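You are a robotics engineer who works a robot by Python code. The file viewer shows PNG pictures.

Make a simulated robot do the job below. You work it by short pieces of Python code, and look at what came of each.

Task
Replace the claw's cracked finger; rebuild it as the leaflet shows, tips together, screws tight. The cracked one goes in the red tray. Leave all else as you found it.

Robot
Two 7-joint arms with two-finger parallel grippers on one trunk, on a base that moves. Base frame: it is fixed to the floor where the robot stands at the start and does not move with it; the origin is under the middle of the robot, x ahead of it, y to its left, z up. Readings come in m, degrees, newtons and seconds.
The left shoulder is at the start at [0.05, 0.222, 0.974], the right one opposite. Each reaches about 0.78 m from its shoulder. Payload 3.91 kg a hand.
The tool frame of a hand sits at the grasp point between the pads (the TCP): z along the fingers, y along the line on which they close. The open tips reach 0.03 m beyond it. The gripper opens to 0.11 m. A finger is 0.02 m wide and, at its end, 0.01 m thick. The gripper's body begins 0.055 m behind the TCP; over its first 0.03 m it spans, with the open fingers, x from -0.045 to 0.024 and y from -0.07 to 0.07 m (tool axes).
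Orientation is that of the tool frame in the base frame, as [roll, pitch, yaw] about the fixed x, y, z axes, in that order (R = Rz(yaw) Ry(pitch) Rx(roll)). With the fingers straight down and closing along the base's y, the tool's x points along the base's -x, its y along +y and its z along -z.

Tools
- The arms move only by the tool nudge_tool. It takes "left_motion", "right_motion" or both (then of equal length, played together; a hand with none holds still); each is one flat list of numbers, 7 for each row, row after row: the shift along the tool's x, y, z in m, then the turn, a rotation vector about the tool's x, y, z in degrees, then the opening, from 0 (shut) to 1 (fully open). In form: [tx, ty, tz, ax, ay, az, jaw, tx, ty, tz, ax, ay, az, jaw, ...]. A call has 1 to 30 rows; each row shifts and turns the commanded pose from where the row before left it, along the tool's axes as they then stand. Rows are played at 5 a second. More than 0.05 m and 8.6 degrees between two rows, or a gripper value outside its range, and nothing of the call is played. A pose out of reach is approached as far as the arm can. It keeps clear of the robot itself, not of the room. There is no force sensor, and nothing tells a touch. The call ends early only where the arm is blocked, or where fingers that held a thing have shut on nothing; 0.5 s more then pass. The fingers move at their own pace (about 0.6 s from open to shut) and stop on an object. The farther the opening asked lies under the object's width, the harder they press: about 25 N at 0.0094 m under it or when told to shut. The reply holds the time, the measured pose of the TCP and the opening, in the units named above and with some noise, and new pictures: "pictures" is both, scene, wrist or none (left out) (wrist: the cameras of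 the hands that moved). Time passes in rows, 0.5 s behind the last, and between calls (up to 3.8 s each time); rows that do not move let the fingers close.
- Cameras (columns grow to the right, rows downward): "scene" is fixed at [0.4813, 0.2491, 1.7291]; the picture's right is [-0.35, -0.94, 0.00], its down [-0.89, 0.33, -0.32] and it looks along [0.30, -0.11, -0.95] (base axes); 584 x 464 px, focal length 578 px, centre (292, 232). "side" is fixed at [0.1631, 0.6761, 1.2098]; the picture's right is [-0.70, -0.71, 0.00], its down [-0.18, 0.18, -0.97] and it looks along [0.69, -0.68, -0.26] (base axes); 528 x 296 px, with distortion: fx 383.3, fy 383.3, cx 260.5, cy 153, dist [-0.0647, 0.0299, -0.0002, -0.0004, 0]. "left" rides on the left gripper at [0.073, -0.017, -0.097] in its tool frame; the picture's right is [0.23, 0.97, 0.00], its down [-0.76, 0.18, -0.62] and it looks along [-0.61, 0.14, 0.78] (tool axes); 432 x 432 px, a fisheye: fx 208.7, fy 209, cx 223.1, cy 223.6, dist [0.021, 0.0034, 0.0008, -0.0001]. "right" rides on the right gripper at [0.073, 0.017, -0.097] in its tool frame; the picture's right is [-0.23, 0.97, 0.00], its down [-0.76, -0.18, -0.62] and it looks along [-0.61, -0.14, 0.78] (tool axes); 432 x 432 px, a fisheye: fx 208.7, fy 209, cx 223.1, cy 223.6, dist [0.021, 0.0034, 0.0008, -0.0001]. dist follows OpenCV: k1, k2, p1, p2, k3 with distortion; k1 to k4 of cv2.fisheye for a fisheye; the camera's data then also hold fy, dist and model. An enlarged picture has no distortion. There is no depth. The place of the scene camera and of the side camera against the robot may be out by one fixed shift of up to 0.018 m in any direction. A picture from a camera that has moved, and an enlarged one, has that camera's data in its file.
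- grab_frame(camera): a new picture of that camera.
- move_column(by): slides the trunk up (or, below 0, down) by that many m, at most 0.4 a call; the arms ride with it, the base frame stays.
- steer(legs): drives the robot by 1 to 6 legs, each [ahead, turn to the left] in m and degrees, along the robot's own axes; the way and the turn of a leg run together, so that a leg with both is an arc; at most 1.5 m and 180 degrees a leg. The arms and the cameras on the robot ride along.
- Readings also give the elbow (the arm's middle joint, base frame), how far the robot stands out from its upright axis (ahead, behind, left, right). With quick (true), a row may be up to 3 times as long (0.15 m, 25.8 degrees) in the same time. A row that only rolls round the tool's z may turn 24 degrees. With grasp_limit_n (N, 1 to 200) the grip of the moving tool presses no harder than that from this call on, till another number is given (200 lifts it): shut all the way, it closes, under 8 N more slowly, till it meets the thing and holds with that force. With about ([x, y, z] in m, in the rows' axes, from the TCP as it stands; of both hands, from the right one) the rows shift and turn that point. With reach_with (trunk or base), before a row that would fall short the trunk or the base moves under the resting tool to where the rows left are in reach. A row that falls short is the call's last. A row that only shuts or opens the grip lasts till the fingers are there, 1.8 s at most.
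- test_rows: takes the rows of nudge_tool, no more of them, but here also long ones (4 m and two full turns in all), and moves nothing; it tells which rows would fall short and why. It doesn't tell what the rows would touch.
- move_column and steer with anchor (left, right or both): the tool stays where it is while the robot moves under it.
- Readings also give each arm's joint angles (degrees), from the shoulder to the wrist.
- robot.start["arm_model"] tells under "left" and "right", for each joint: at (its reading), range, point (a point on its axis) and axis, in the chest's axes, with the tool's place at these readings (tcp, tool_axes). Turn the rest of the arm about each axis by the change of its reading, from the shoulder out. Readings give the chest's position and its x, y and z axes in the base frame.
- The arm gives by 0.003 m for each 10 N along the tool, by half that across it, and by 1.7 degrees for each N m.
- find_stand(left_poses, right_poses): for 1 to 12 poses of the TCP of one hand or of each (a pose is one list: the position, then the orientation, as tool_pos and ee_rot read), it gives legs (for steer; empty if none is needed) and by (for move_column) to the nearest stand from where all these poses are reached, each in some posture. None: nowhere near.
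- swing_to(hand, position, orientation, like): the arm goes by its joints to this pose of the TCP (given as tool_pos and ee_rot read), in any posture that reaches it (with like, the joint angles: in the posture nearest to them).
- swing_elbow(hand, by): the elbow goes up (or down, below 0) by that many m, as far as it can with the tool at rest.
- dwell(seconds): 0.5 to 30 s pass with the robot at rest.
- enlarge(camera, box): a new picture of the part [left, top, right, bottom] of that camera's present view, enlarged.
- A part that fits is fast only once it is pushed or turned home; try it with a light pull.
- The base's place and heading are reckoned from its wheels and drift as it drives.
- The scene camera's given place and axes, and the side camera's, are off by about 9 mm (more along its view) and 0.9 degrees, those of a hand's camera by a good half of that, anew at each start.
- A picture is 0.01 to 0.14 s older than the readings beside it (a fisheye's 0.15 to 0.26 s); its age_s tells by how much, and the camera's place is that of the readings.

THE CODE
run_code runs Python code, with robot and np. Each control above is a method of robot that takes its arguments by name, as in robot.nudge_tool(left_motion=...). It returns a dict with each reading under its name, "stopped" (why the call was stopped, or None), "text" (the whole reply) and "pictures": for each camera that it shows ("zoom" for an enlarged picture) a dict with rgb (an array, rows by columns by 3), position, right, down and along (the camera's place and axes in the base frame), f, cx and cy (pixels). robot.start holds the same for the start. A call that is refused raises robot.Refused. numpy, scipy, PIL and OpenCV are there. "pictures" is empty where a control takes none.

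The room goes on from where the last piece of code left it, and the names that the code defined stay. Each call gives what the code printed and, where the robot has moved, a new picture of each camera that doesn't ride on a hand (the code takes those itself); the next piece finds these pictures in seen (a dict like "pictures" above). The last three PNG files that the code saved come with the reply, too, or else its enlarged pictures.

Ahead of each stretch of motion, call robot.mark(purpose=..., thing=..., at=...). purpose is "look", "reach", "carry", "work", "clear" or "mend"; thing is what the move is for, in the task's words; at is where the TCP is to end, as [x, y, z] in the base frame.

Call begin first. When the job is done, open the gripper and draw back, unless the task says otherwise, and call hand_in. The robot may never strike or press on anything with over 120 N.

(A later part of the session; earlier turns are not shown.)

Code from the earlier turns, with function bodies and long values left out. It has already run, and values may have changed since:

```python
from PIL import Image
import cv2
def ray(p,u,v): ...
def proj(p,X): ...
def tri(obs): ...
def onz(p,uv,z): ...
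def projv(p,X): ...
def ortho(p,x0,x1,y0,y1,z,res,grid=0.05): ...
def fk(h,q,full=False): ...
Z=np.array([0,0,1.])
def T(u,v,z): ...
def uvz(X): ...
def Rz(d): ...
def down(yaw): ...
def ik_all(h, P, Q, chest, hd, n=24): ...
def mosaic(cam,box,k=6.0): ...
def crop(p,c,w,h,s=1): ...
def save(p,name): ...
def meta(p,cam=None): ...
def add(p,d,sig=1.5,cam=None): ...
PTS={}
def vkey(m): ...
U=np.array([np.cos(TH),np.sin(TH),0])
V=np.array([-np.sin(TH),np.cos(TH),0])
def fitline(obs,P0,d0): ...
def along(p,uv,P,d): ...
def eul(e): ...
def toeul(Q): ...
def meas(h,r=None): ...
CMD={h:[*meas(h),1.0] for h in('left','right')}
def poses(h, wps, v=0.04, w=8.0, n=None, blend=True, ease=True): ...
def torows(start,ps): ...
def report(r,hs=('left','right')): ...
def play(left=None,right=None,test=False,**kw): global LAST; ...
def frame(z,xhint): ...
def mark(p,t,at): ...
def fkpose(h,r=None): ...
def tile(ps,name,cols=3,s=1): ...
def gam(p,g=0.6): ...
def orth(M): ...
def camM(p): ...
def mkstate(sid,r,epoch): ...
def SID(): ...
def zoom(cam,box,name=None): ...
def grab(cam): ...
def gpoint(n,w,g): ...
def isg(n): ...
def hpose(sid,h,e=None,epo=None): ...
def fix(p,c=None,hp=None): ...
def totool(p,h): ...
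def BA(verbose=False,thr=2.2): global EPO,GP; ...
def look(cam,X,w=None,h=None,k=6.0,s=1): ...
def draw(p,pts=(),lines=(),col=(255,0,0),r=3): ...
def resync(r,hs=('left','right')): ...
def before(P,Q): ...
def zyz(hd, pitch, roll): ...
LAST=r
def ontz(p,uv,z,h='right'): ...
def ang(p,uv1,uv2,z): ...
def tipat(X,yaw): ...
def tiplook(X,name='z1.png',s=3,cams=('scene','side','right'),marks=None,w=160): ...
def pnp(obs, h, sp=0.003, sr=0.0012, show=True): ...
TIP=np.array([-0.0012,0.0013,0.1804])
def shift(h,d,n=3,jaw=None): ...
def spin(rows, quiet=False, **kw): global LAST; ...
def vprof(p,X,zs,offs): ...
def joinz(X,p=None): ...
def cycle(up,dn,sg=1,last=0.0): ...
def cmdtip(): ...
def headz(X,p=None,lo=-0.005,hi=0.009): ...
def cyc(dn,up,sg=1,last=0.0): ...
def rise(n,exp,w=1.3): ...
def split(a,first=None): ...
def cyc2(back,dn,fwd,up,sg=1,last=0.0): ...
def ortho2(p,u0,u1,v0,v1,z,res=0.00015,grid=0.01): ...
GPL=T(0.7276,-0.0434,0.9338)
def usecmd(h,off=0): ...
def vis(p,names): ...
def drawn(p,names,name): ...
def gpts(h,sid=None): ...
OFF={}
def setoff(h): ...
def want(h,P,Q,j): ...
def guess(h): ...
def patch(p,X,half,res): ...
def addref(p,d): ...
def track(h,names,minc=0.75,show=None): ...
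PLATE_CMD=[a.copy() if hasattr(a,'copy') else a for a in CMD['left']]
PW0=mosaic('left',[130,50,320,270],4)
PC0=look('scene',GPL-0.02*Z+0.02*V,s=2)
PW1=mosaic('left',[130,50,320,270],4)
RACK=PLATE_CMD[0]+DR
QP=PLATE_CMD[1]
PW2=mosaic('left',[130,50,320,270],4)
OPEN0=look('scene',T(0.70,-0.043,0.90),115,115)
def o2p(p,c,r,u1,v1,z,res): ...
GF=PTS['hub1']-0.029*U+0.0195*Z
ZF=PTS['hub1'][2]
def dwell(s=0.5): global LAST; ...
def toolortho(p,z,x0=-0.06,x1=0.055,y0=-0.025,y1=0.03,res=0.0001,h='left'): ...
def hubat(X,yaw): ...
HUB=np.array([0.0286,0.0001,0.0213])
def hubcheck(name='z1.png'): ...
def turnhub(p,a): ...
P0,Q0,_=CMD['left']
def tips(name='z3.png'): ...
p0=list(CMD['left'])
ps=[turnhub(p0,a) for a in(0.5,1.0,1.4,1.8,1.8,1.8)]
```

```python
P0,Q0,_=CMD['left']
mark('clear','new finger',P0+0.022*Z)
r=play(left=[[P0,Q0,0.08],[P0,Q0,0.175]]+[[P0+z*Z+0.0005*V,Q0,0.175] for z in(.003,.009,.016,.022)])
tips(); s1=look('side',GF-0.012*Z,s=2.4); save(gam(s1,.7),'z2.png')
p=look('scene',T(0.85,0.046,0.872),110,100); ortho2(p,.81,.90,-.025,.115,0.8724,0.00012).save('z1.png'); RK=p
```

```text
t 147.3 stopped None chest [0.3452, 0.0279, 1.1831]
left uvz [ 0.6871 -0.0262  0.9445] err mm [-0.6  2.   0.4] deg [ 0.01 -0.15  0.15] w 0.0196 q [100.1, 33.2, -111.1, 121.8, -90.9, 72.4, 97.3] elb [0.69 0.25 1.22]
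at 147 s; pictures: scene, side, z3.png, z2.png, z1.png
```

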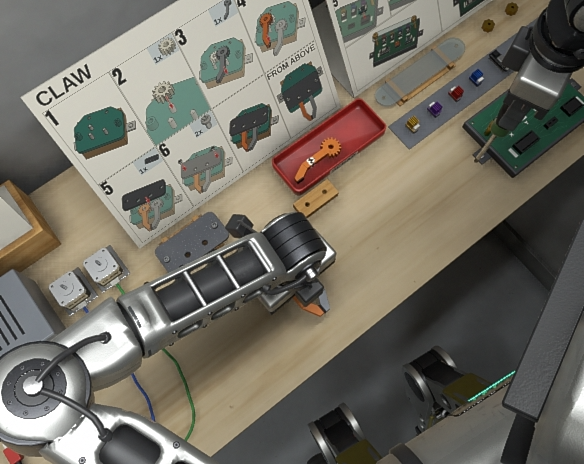

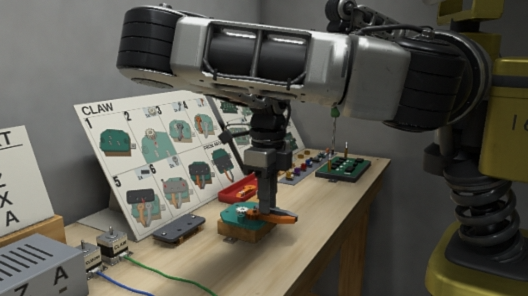

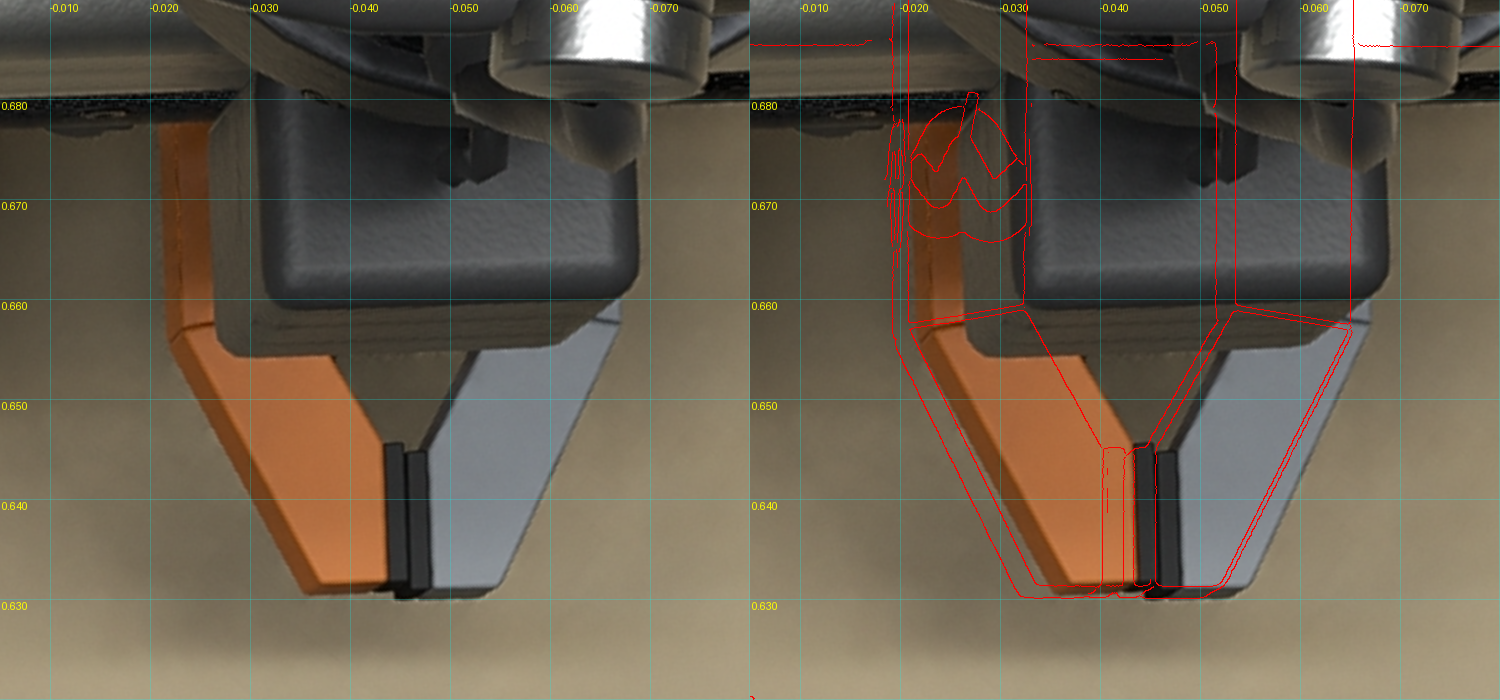

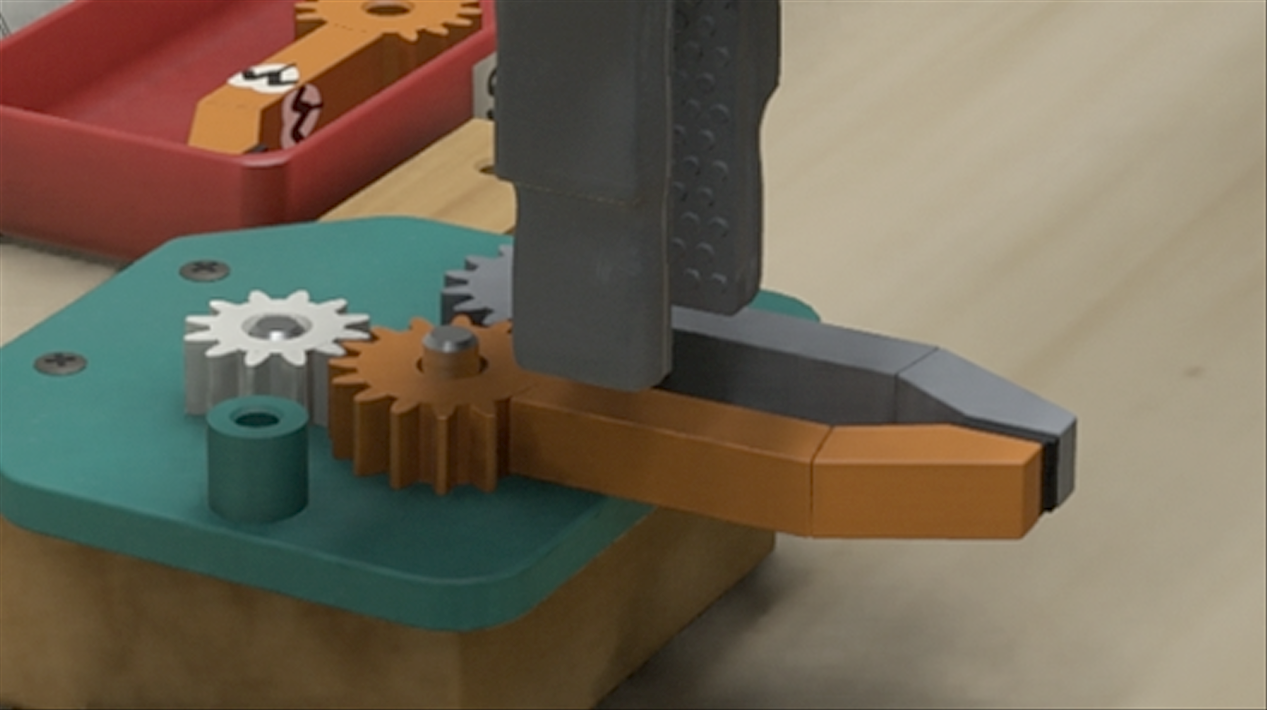

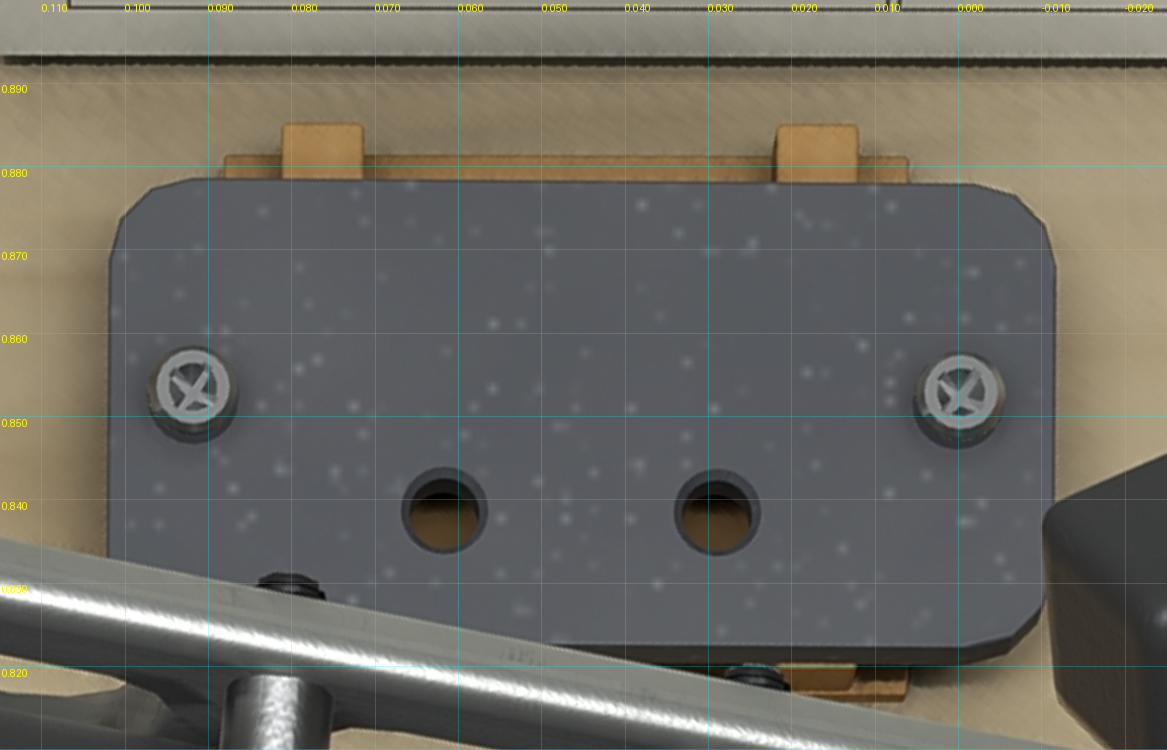

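```python
G2=RACK+0.0035*Z+T(0,-0.0005,0); Q2=Rz(-0.3)@QP
mark('reach','cover plate',G2)
P0,Q0,_=CMD['left']
ps=poses('left',[(P0+0.02*Z+0.012*U+0.006*V,Rz(-8)@Q0,0.25),(G2+0.065*Z-0.02*U-0.008*V,Rz(8)@Q2,0.62),(G2+0.03*Z,Q2,0.62),(G2+0.004*Z,Q2,0.62)],v=0.022)+[[G2,Q2,0.62]]*3
r=play(left=ps)
OFF['left']=(T(-0.0015,0.0003,0.0004),OFF['left'][1]); guess('left')
PW3=mosaic('left',[130,50,320,270],4); tile([PW2,PW3],'z1.png',2)
s1=look('side',RACK-0.025*Z,s=2.4); save(draw(gam(s1,.7),gpts('left').values(),r=2),'z2.png')
```

```text
t 151.2 stopped None chest [0.3452, 0.0279, 1.1831]
left uvz [0.8533 0.0466 0.8946] err mm [ 1.   1.3 -0.7] deg [0.11 0.25 0.13] w 0.0684 q [91.2, 36.5, -110.4, 86.1, -87.6, 70.4, -33.3] elb [0.69 0.26 1.18]
at 151 s; pictures: scene, side, z1.png, z2.png
```

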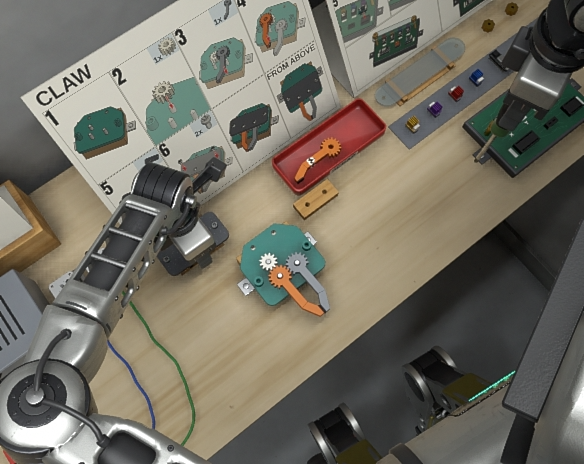

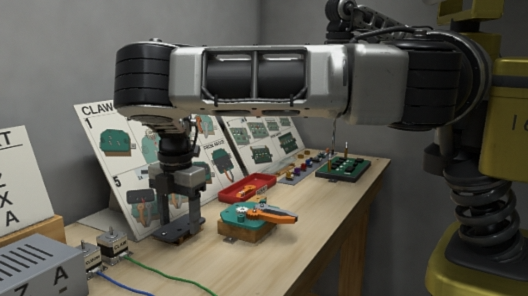

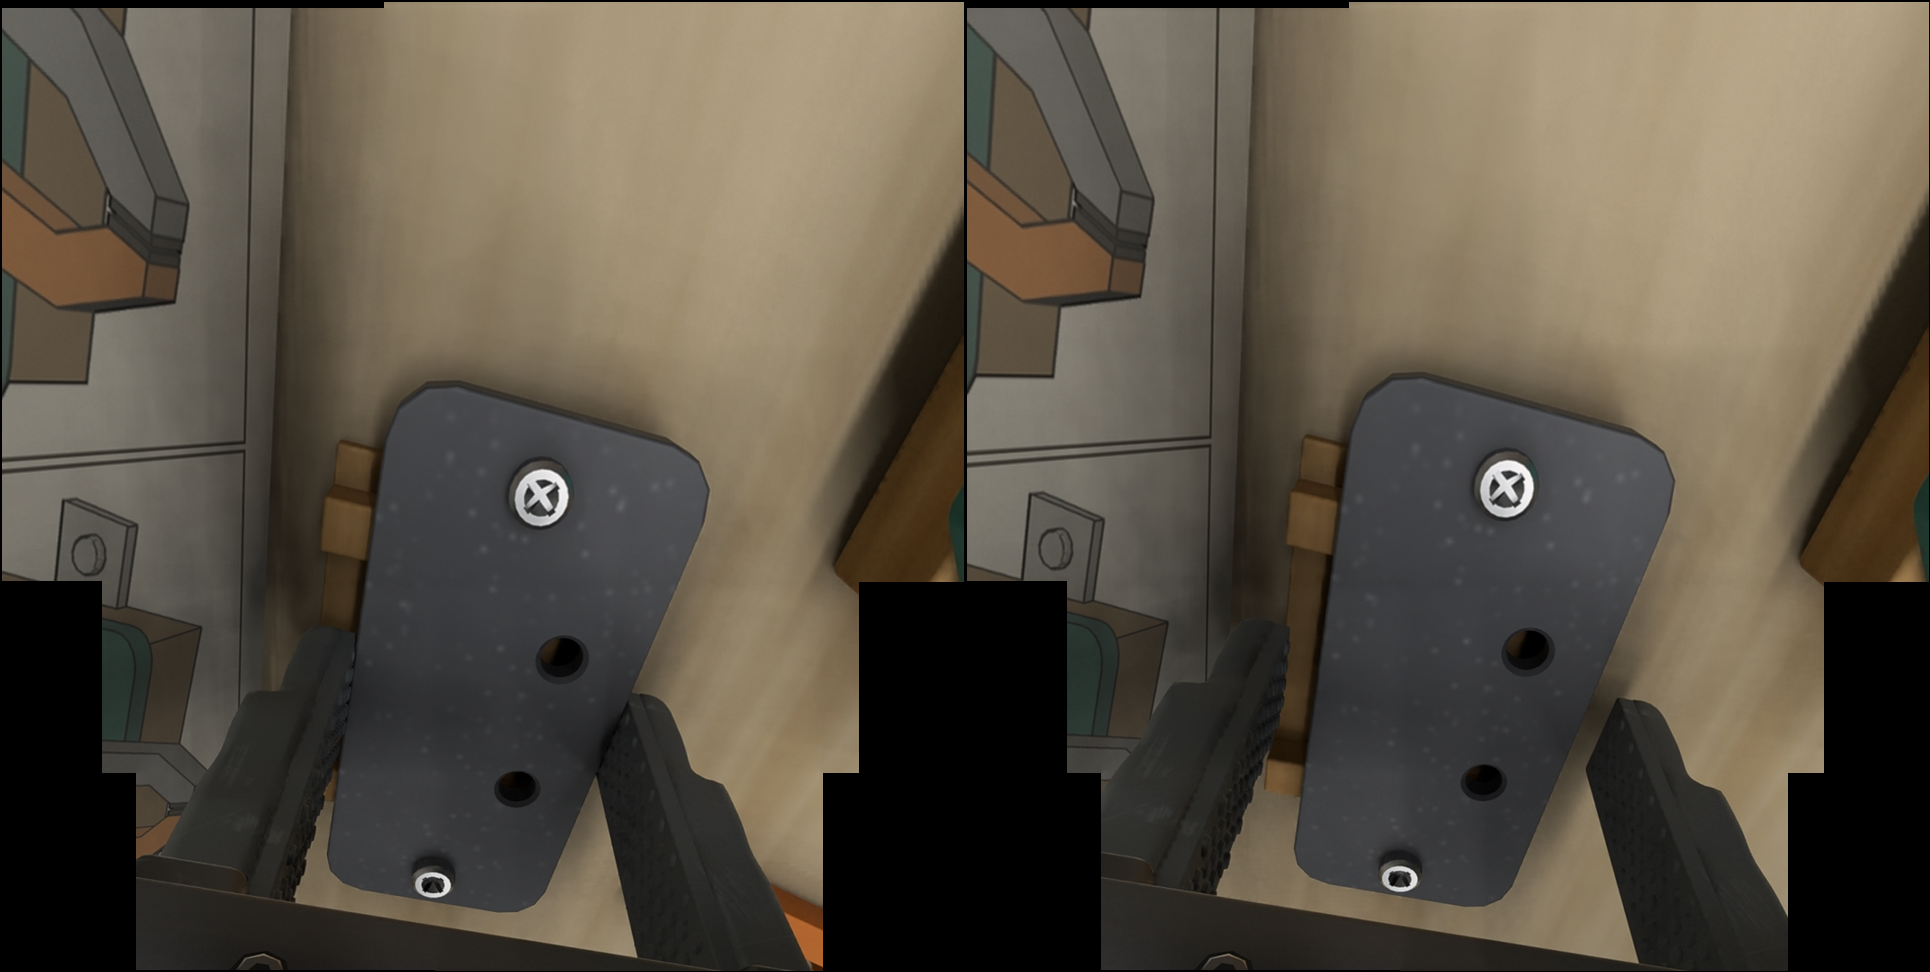

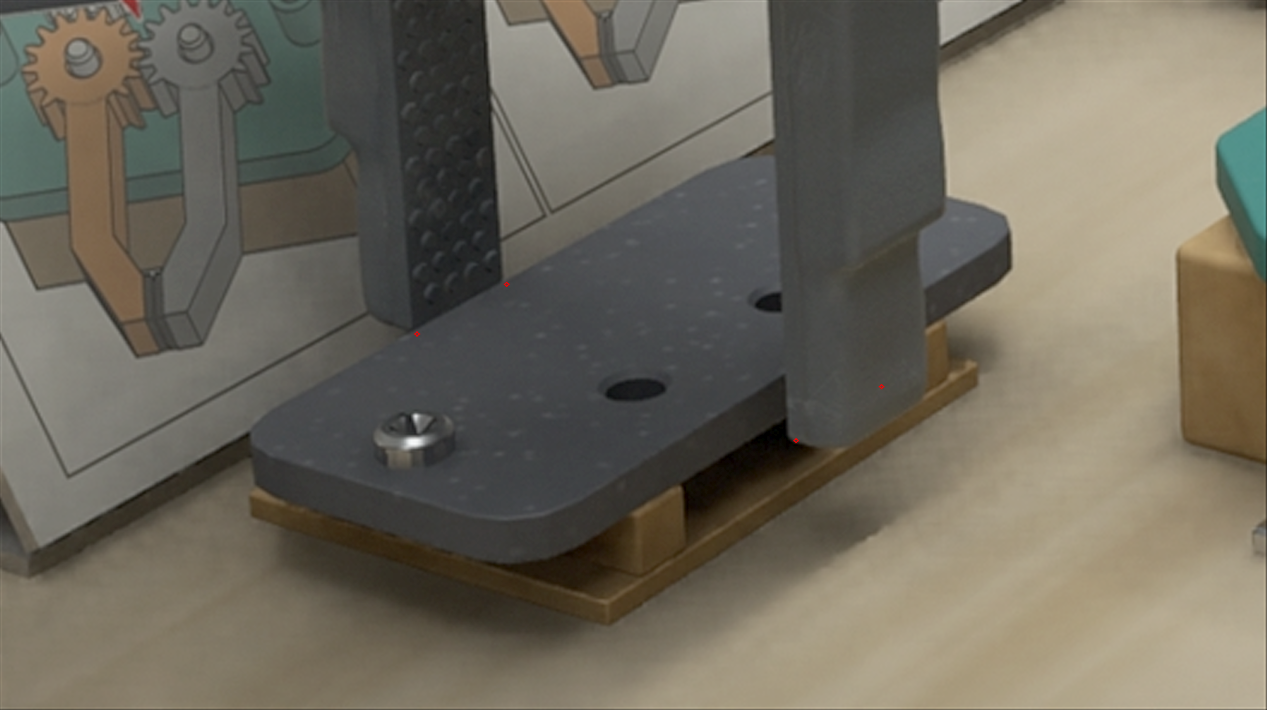

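```python
OPEN2=look('scene',T(0.70,-0.043,0.90),115,115); ortho2(OPEN2,.625,.77,-.105,.02,ZF,0.00016).save('z3.png')
P1=G2+T(0,-0.0008,0)
r=play(left=[[P1,Q2,0.545],[P1,Q2,0.0]])
SEAT=PLATE_CMD[0]+0.0005*Z
mark('carry','cover plate',SEAT)
ps=[[P1,Q2,0]]+poses('left',[(P1+0.02*Z,Q2,0),(P1+0.06*Z-0.006*U,Q2,0),(SEAT+0.028*Z+0.006*U+0.004*V,QP,0),(SEAT+0.012*Z,QP,0)],v=0.016)+[[SEAT+0.011*Z,QP,0]]*3
r=play(left=ps)
NP=['cs2','bh1','bk1','bk2','bolt2','br3','br4']
ob=track('left',NP)
PW4=mosaic('left',[130,50,320,270],4)
zt=0.0228
a=toolortho(PW1,zt,-0.065,0.065,-0.032,0.032); b=toolortho(PW4,zt,-0.065,0.065,-0.032,0.032); tile([gam(dict(rgb=a),.6),gam(dict(rgb=b),.6)],'z1.png',2)
s1=look('side',GPL-0.02*Z,s=2.4); save(gam(s1,.7),'z2.png')
```

```text
t 152.5 stopped None chest [0.3452, 0.0279, 1.1831]
left uvz [0.8536 0.0455 0.8953] err mm [1.4 0.9 0. ] deg [0.11 0.25 0.13] w 0.0554 q [91.2, 36.5, -110.3, 86.1, -87.6, 70.4, -33.3] elb [0.69 0.26 1.18]
t 156.6 stopped None chest [0.3453, 0.0279, 1.183]
left uvz [ 0.7315 -0.0444  0.944 ] err mm [ 2.  -0.8 -0.4] deg [ 0.11  0.25 -0.17] w 0.0554 q [97.9, 30.2, -108.5, 111.0, -88.8, 74.0, -2.8] elb [0.7  0.23 1.21]
cs2 0.99; bh1 1.0; bk1 0.99; bk2 0.99; bolt2 0.98; br3 1.0; br4 1.0; 
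true-cmd mm [-0.77  0.93 -0.09] rot vs cmd deg [ 0.08  0.2  -0.15] res [-0.2  1.  -0.4 -0.2  1.6 -0.1 -0.3  0.2 -0.3 -0.3 -0.  -1.  -0.3  0.6]
true [ 0.7287 -0.0426  0.9443] tilt [ 0.04 -0.03] yaw-TH 89.58
at 157 s; pictures: scene, side, z3.png, z1.png, z2.png
```

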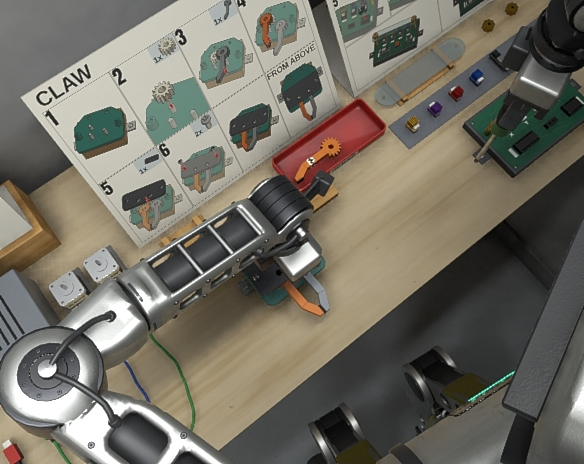

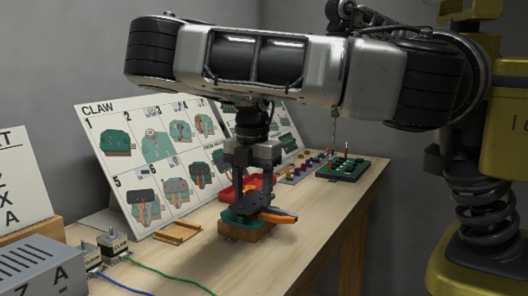

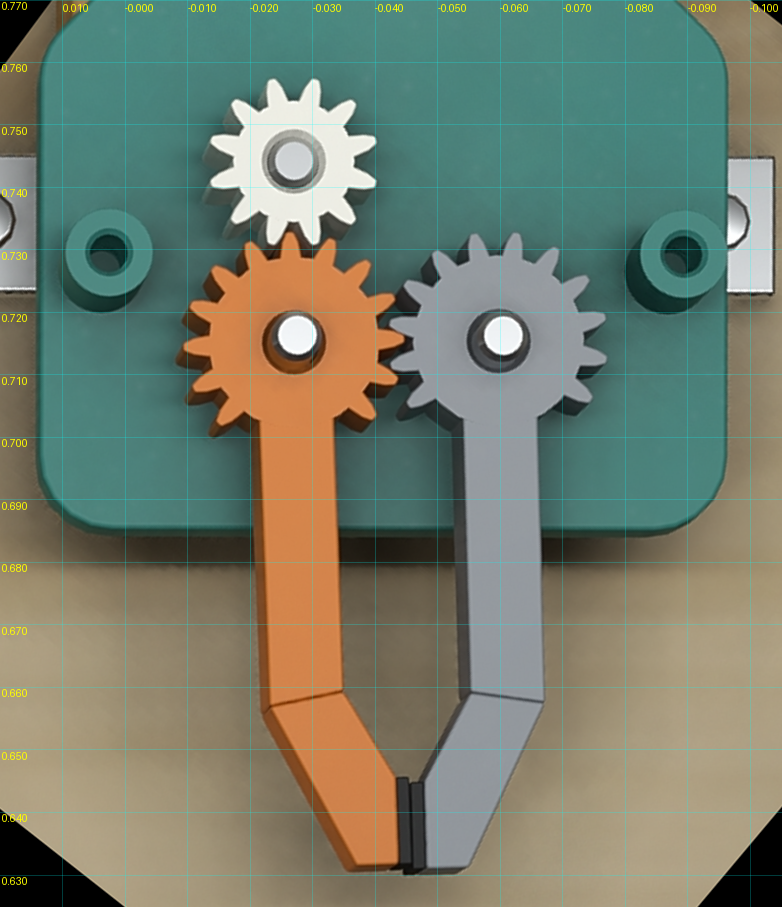

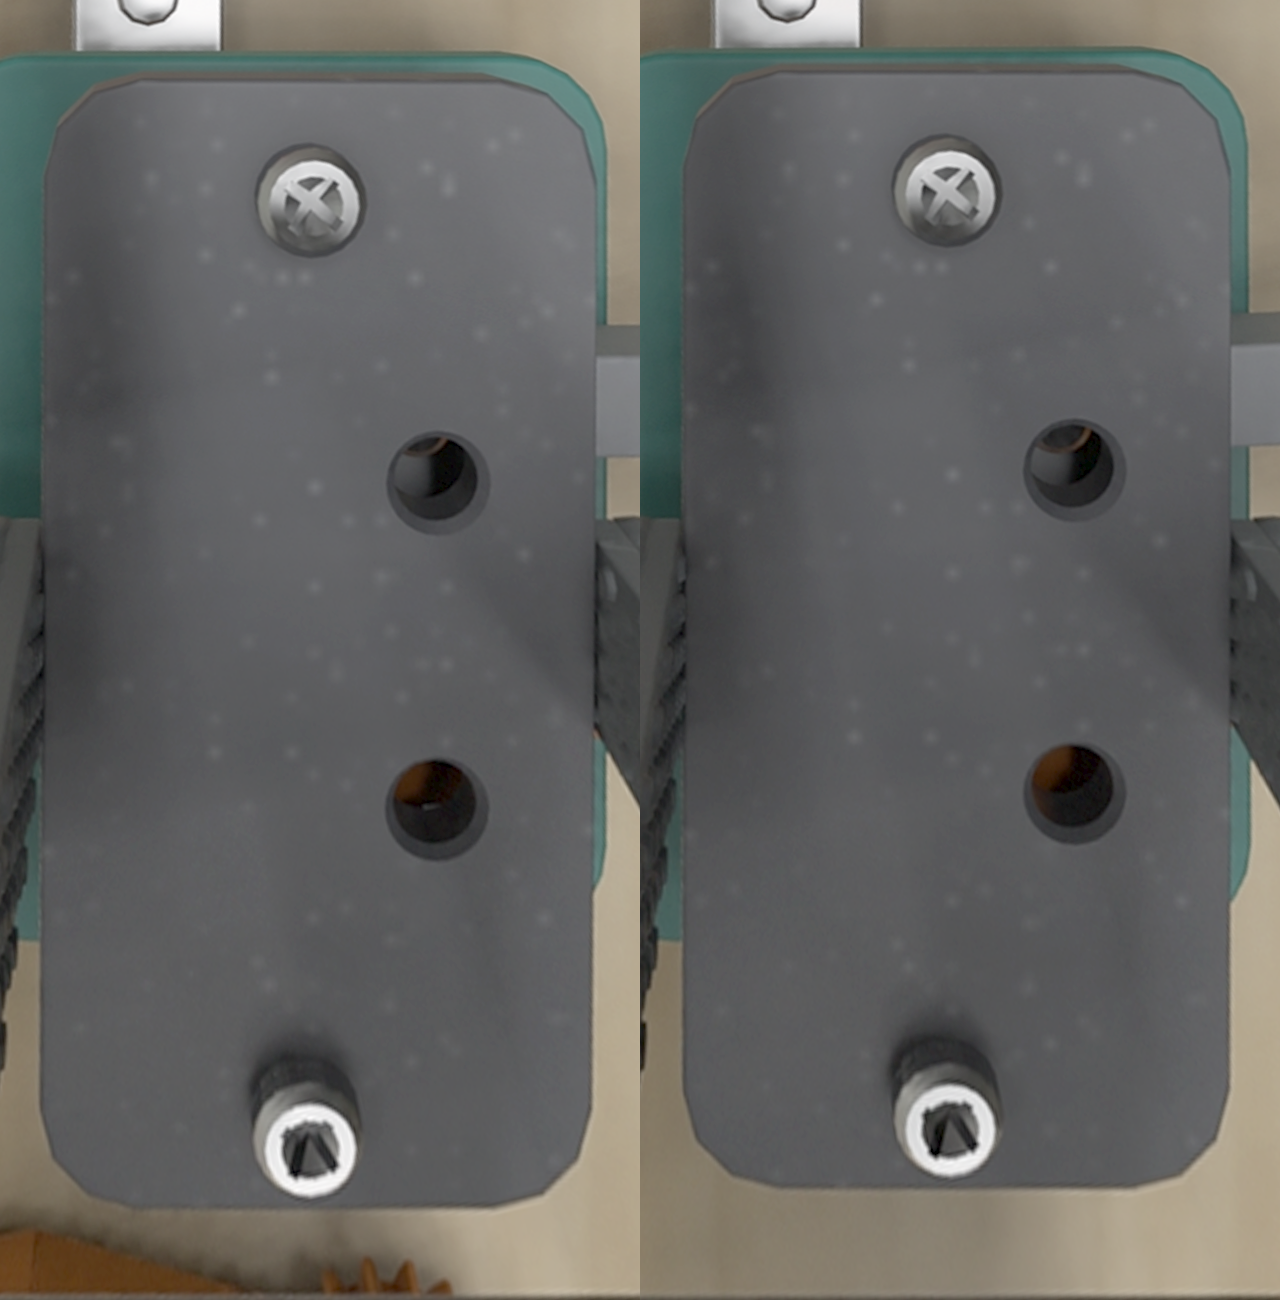

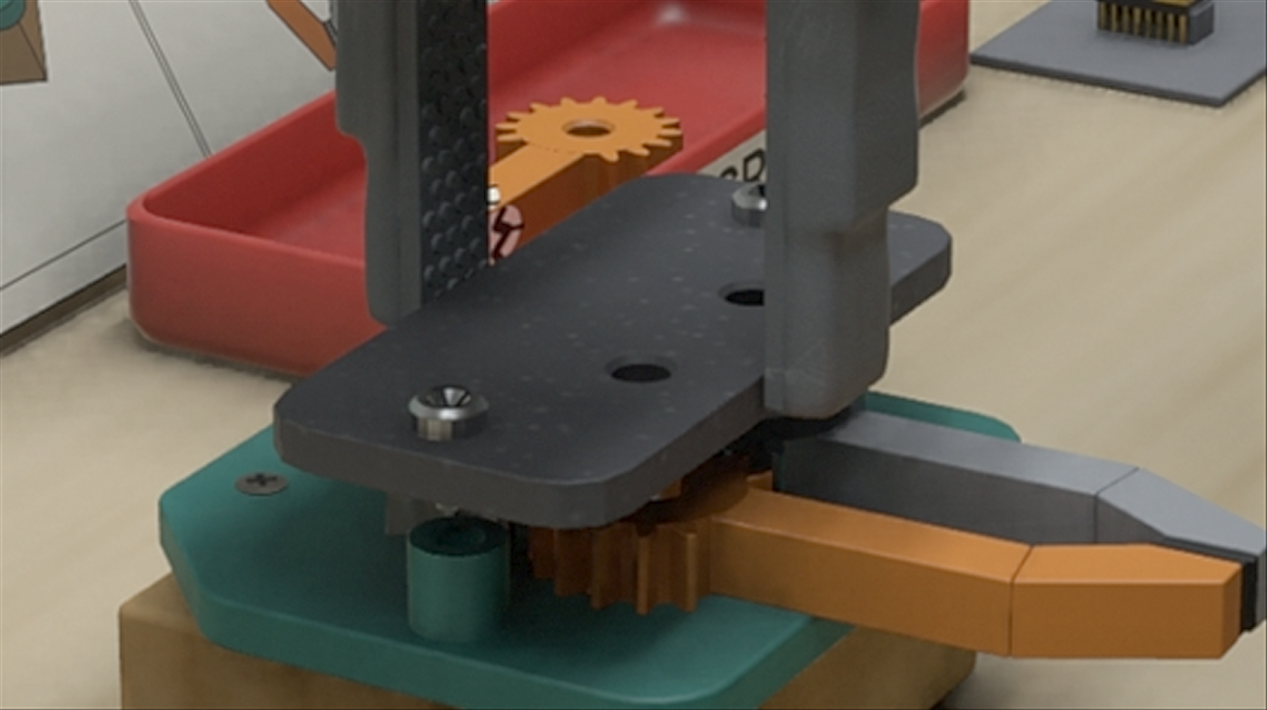

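```python
def t2p(p,c,r,z,x1=0.065,y0=-0.032,res=0.0001): return proj(totool(fix(p),'left'),[x1-r*res,y0+c*res,z])
Pm,Qm=hpose(SID(),'left')
X1,e=tri([(fix(PW4),t2p(PW4,434.5,793.5,zt)),(fix(s1),(640,369))]); print('h1',uvz(X1-PTS['h1'])*1000,e,Qm.T@(X1-Pm))
XA,e=tri([(fix(PW4),t2p(PW4,949-640,1131,zt)),(fix(s1),(449,394))]); print('A',uvz(XA-PTS['A'])*1000,e)
X2=onz(fix(PW4),t2p(PW4,434.5,470,zt),X1[2]); XB=onz(fix(PW4),t2p(PW4,950.5-640,196,zt),XA[2])
print('h2',uvz(X2-PTS['h2'])*1000,'B',uvz(XB-PTS['B'])*1000, uvz(PTS['h1']-PTS['pin1'])*1000, uvz(PTS['h2']-PTS['pin2'])*1000)
INH={n:Qm.T@(X-Pm) for n,X in dict(h1=X1,h2=X2,A=XA,B=XB).items()}
```

```text
h1 [ 1.6346 -0.0105  9.2878] [0.09, 0.09] [-0.0157  0.0118  0.0247]
A [ 0.8002  0.3357 10.155 ] [0.04, 0.04]
h2 [ 1.4765 -0.1934  9.2734] B [ 0.3717  0.8335 10.1274] [-0.0295  0.0847  3.2955] [-0.0432  0.1677  3.295 ]
at 157 s; pictures: none, as the robot has not moved
```

```python
P0,Q0,_=CMD['left']; Q1=Rz(0.2)@Q0
r=play(left=[[P0+T(-.0014,-.0002,0)*min(1,z/.003)-z*Z,Q1,0] for z in(.0015,.003,.0045,.0045,.0045)])
def platecheck():
    track('left',NP); Pm,Qm=hpose(SID(),'left')
    for n in INH: print(n,(uvz(Pm+Qm@INH[n]-PTS[n])*1000).round(2))
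    s1=look('side',GPL-0.02*Z,s=2.4); save(draw(gam(s1,.7),[Pm+Qm@X for X in INH.values()],r=2),'z2.png')
platecheck()
```

```text
t 157.7 stopped None chest [0.3454, 0.0279, 1.1829]
left uvz [ 0.7302 -0.0433  0.9381] err mm [ 2.1  0.4 -1.8] deg [0.01 0.25 0.03] w 0.0554 q [97.3, 30.1, -108.9, 111.2, -89.6, 73.5, -1.9] elb [0.7  0.23 1.21]
cs2 0.99; bh1 1.0; bk1 0.98; bk2 0.99; bolt2 0.99; br3 1.0; br4 1.0; 
true-cmd mm [-0.79  0.99 -0.21] rot vs cmd deg [0.03 0.22 0.09] res [-0.2  0.8 -0.3  0.1  1.3  0.2 -0.9 -0.2  0.1 -0.3  0.1 -1.   0.   0.4]
true [ 0.7273 -0.0427  0.9396] tilt [ 0.03 -0.08] yaw-TH 90.02
h1 [ 0.09 -0.26  4.66]
h2 [ 0.19 -0.44  4.68]
A [-0.97  0.2   5.5 ]
B [-0.7   0.69  5.56]
at 158 s; pictures: scene, side, z2.png
```

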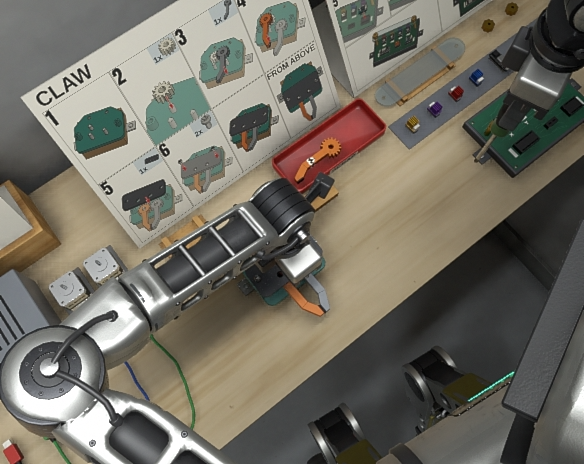

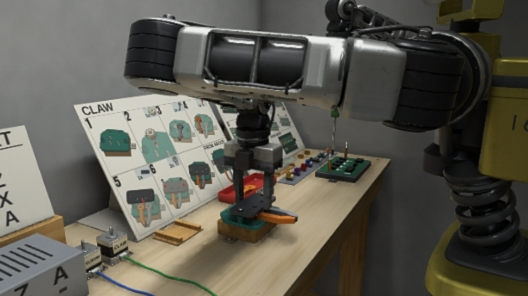

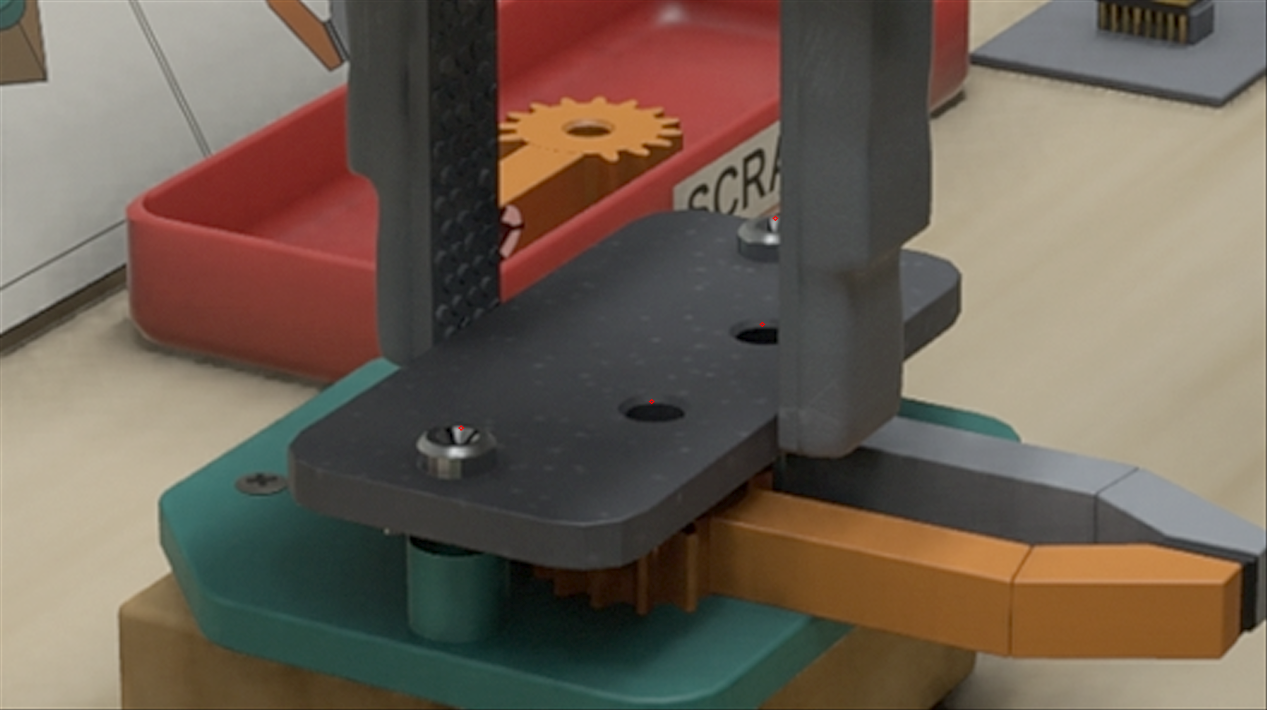

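```python
P0,Q0,_=CMD['left']
r=play(left=[[P0+T(0,.0001,0)-z*Z,Q0,0] for z in(.0012,.0025,.004,.0052,.0052,.0052)])
platecheck()
s2=look('scene',GPL-0.02*Z+0.02*V,s=2); tile([PC0,s2],'z1.png',2,0.75)
PW5=mosaic('left',[130,50,320,270],4); tile([gam(PW0,.7),gam(PW5,.7)],'z3.png',2)
```

```text
t 159.0 stopped None chest [0.3453, 0.028, 1.183]
left uvz [ 0.7281 -0.0435  0.9343] err mm [ 0.   0.1 -0.4] deg [0.21 0.05 0.13] w 0.0554 q [96.9, 30.0, -109.2, 111.2, -90.3, 73.2, -1.6] elb [0.7  0.23 1.21]
cs2 0.99; bh1 1.0; bk1 0.98; bk2 0.99; bolt2 0.99; br3 1.0; br4 1.0; 
true-cmd mm [-1.13  1.17  0.08] rot vs cmd deg [0.16 0.03 0.14] res [-0.2  0.9 -0.1 -0.   1.1 -0.1 -0.6  0.1 -0.1 -0.4  0.  -1.  -0.1  0.5]
true [ 0.727  -0.0425  0.9347] tilt [0.22 0.05] yaw-TH 90.06
h1 [-0.18  0.07 -0.25]
h2 [-0.06 -0.11 -0.31]
A [-1.28  0.53  0.7 ]
B [-0.94  1.02  0.55]
at 159 s; pictures: scene, side, z2.png, z1.png, z3.png
```

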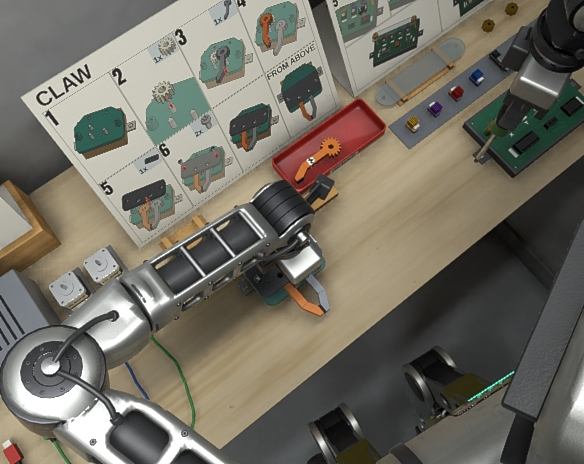

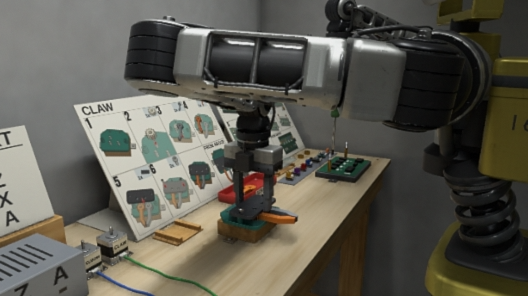

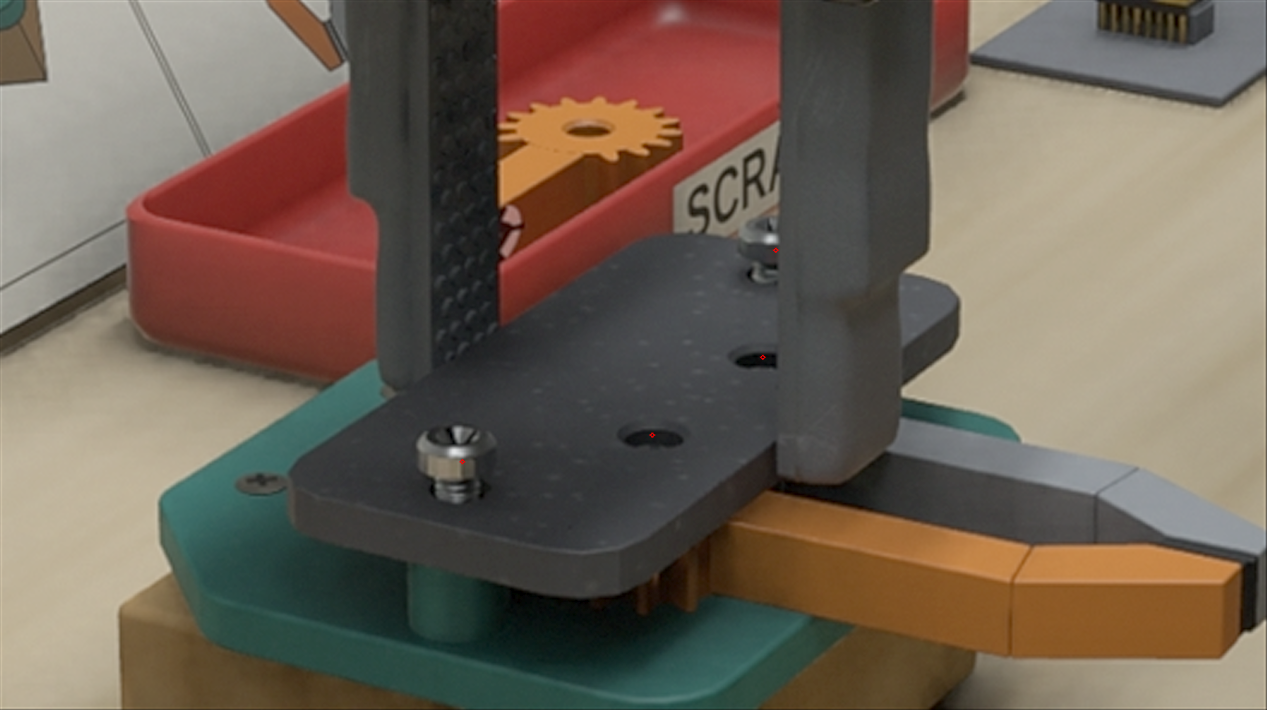

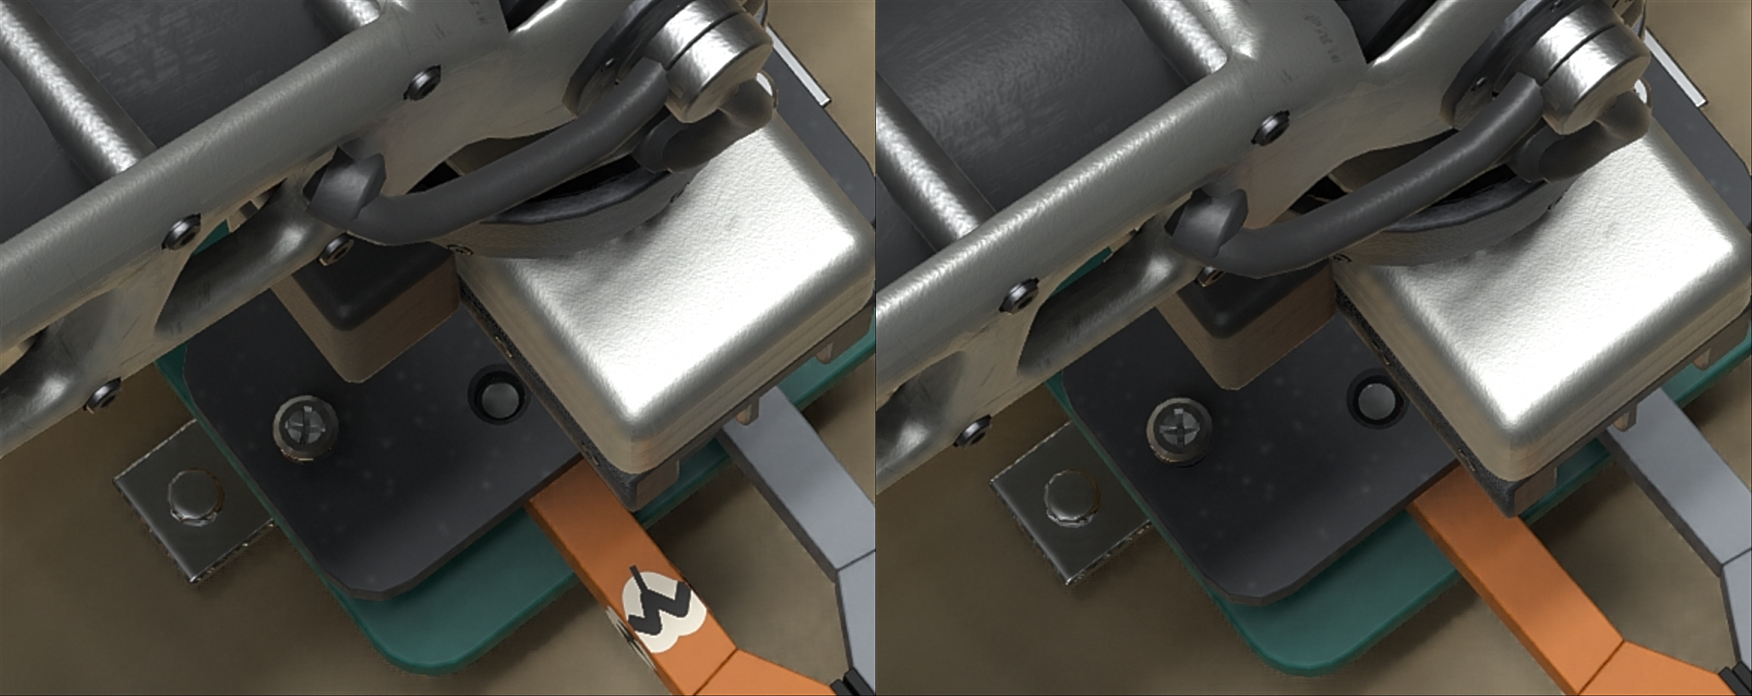

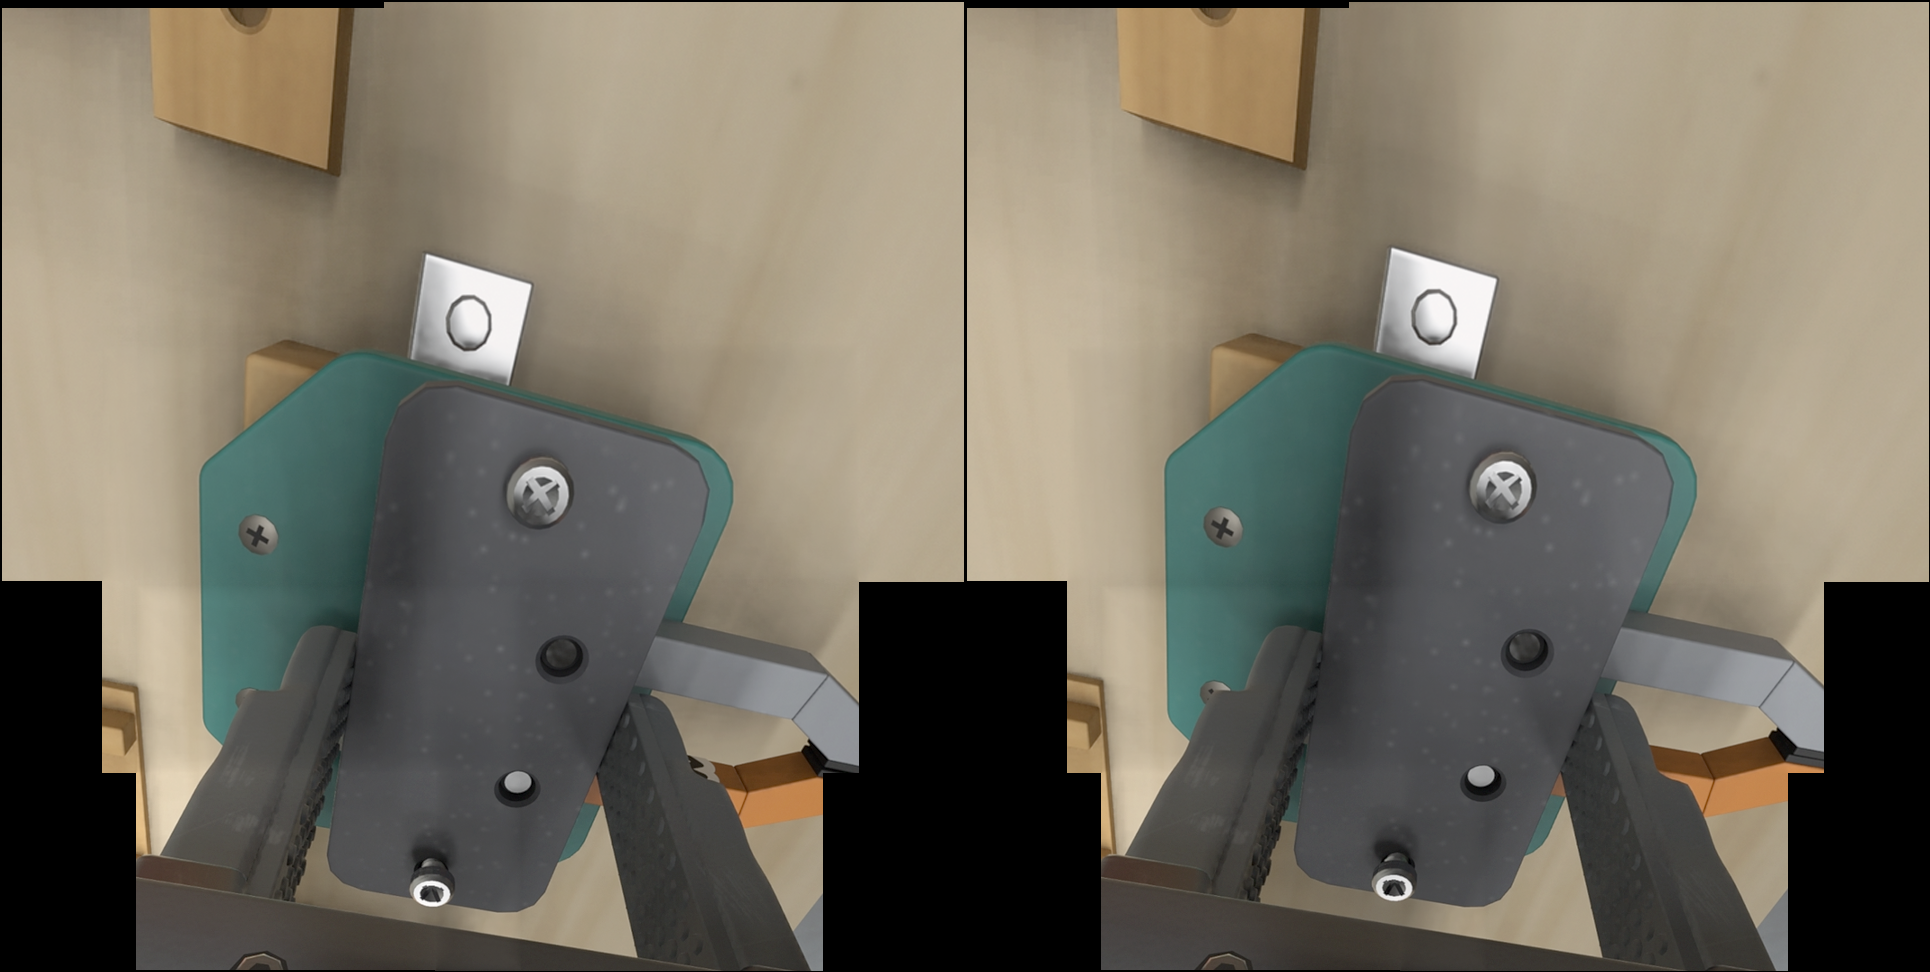

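```python
OFF['right']=(T(-0.0007,0.0,0.0003),np.eye(3)); guess('right')
Pm,Qm=hpose(SID(),'right'); tp=Pm+Qm@TIP
o=tiplook(tp+0.006*Z,marks=[tp,tp+0.0157*Z],w=110,s=4.5)
print(LAST['right_gripper_width'])
def headortho(p,n,z): 
    c=uvz(PTS[n]); return dict(rgb=np.array(ortho2(gam(p,.7),c[0]-.008,c[0]+.008,c[1]-.008,c[1]+.008,z,0.00004,0)))
tile([headortho(s2,'A',0.9178),headortho(PW5,'B',0.9178)],'z2.png',2)
hw=look('right',Pm+0.02*Qm[:,2],110,190,k=4); save(gam(hw,.7),'z3.png')
```

```text
0.0312
at 159 s; pictures: z1.png, z2.png, z3.png
```

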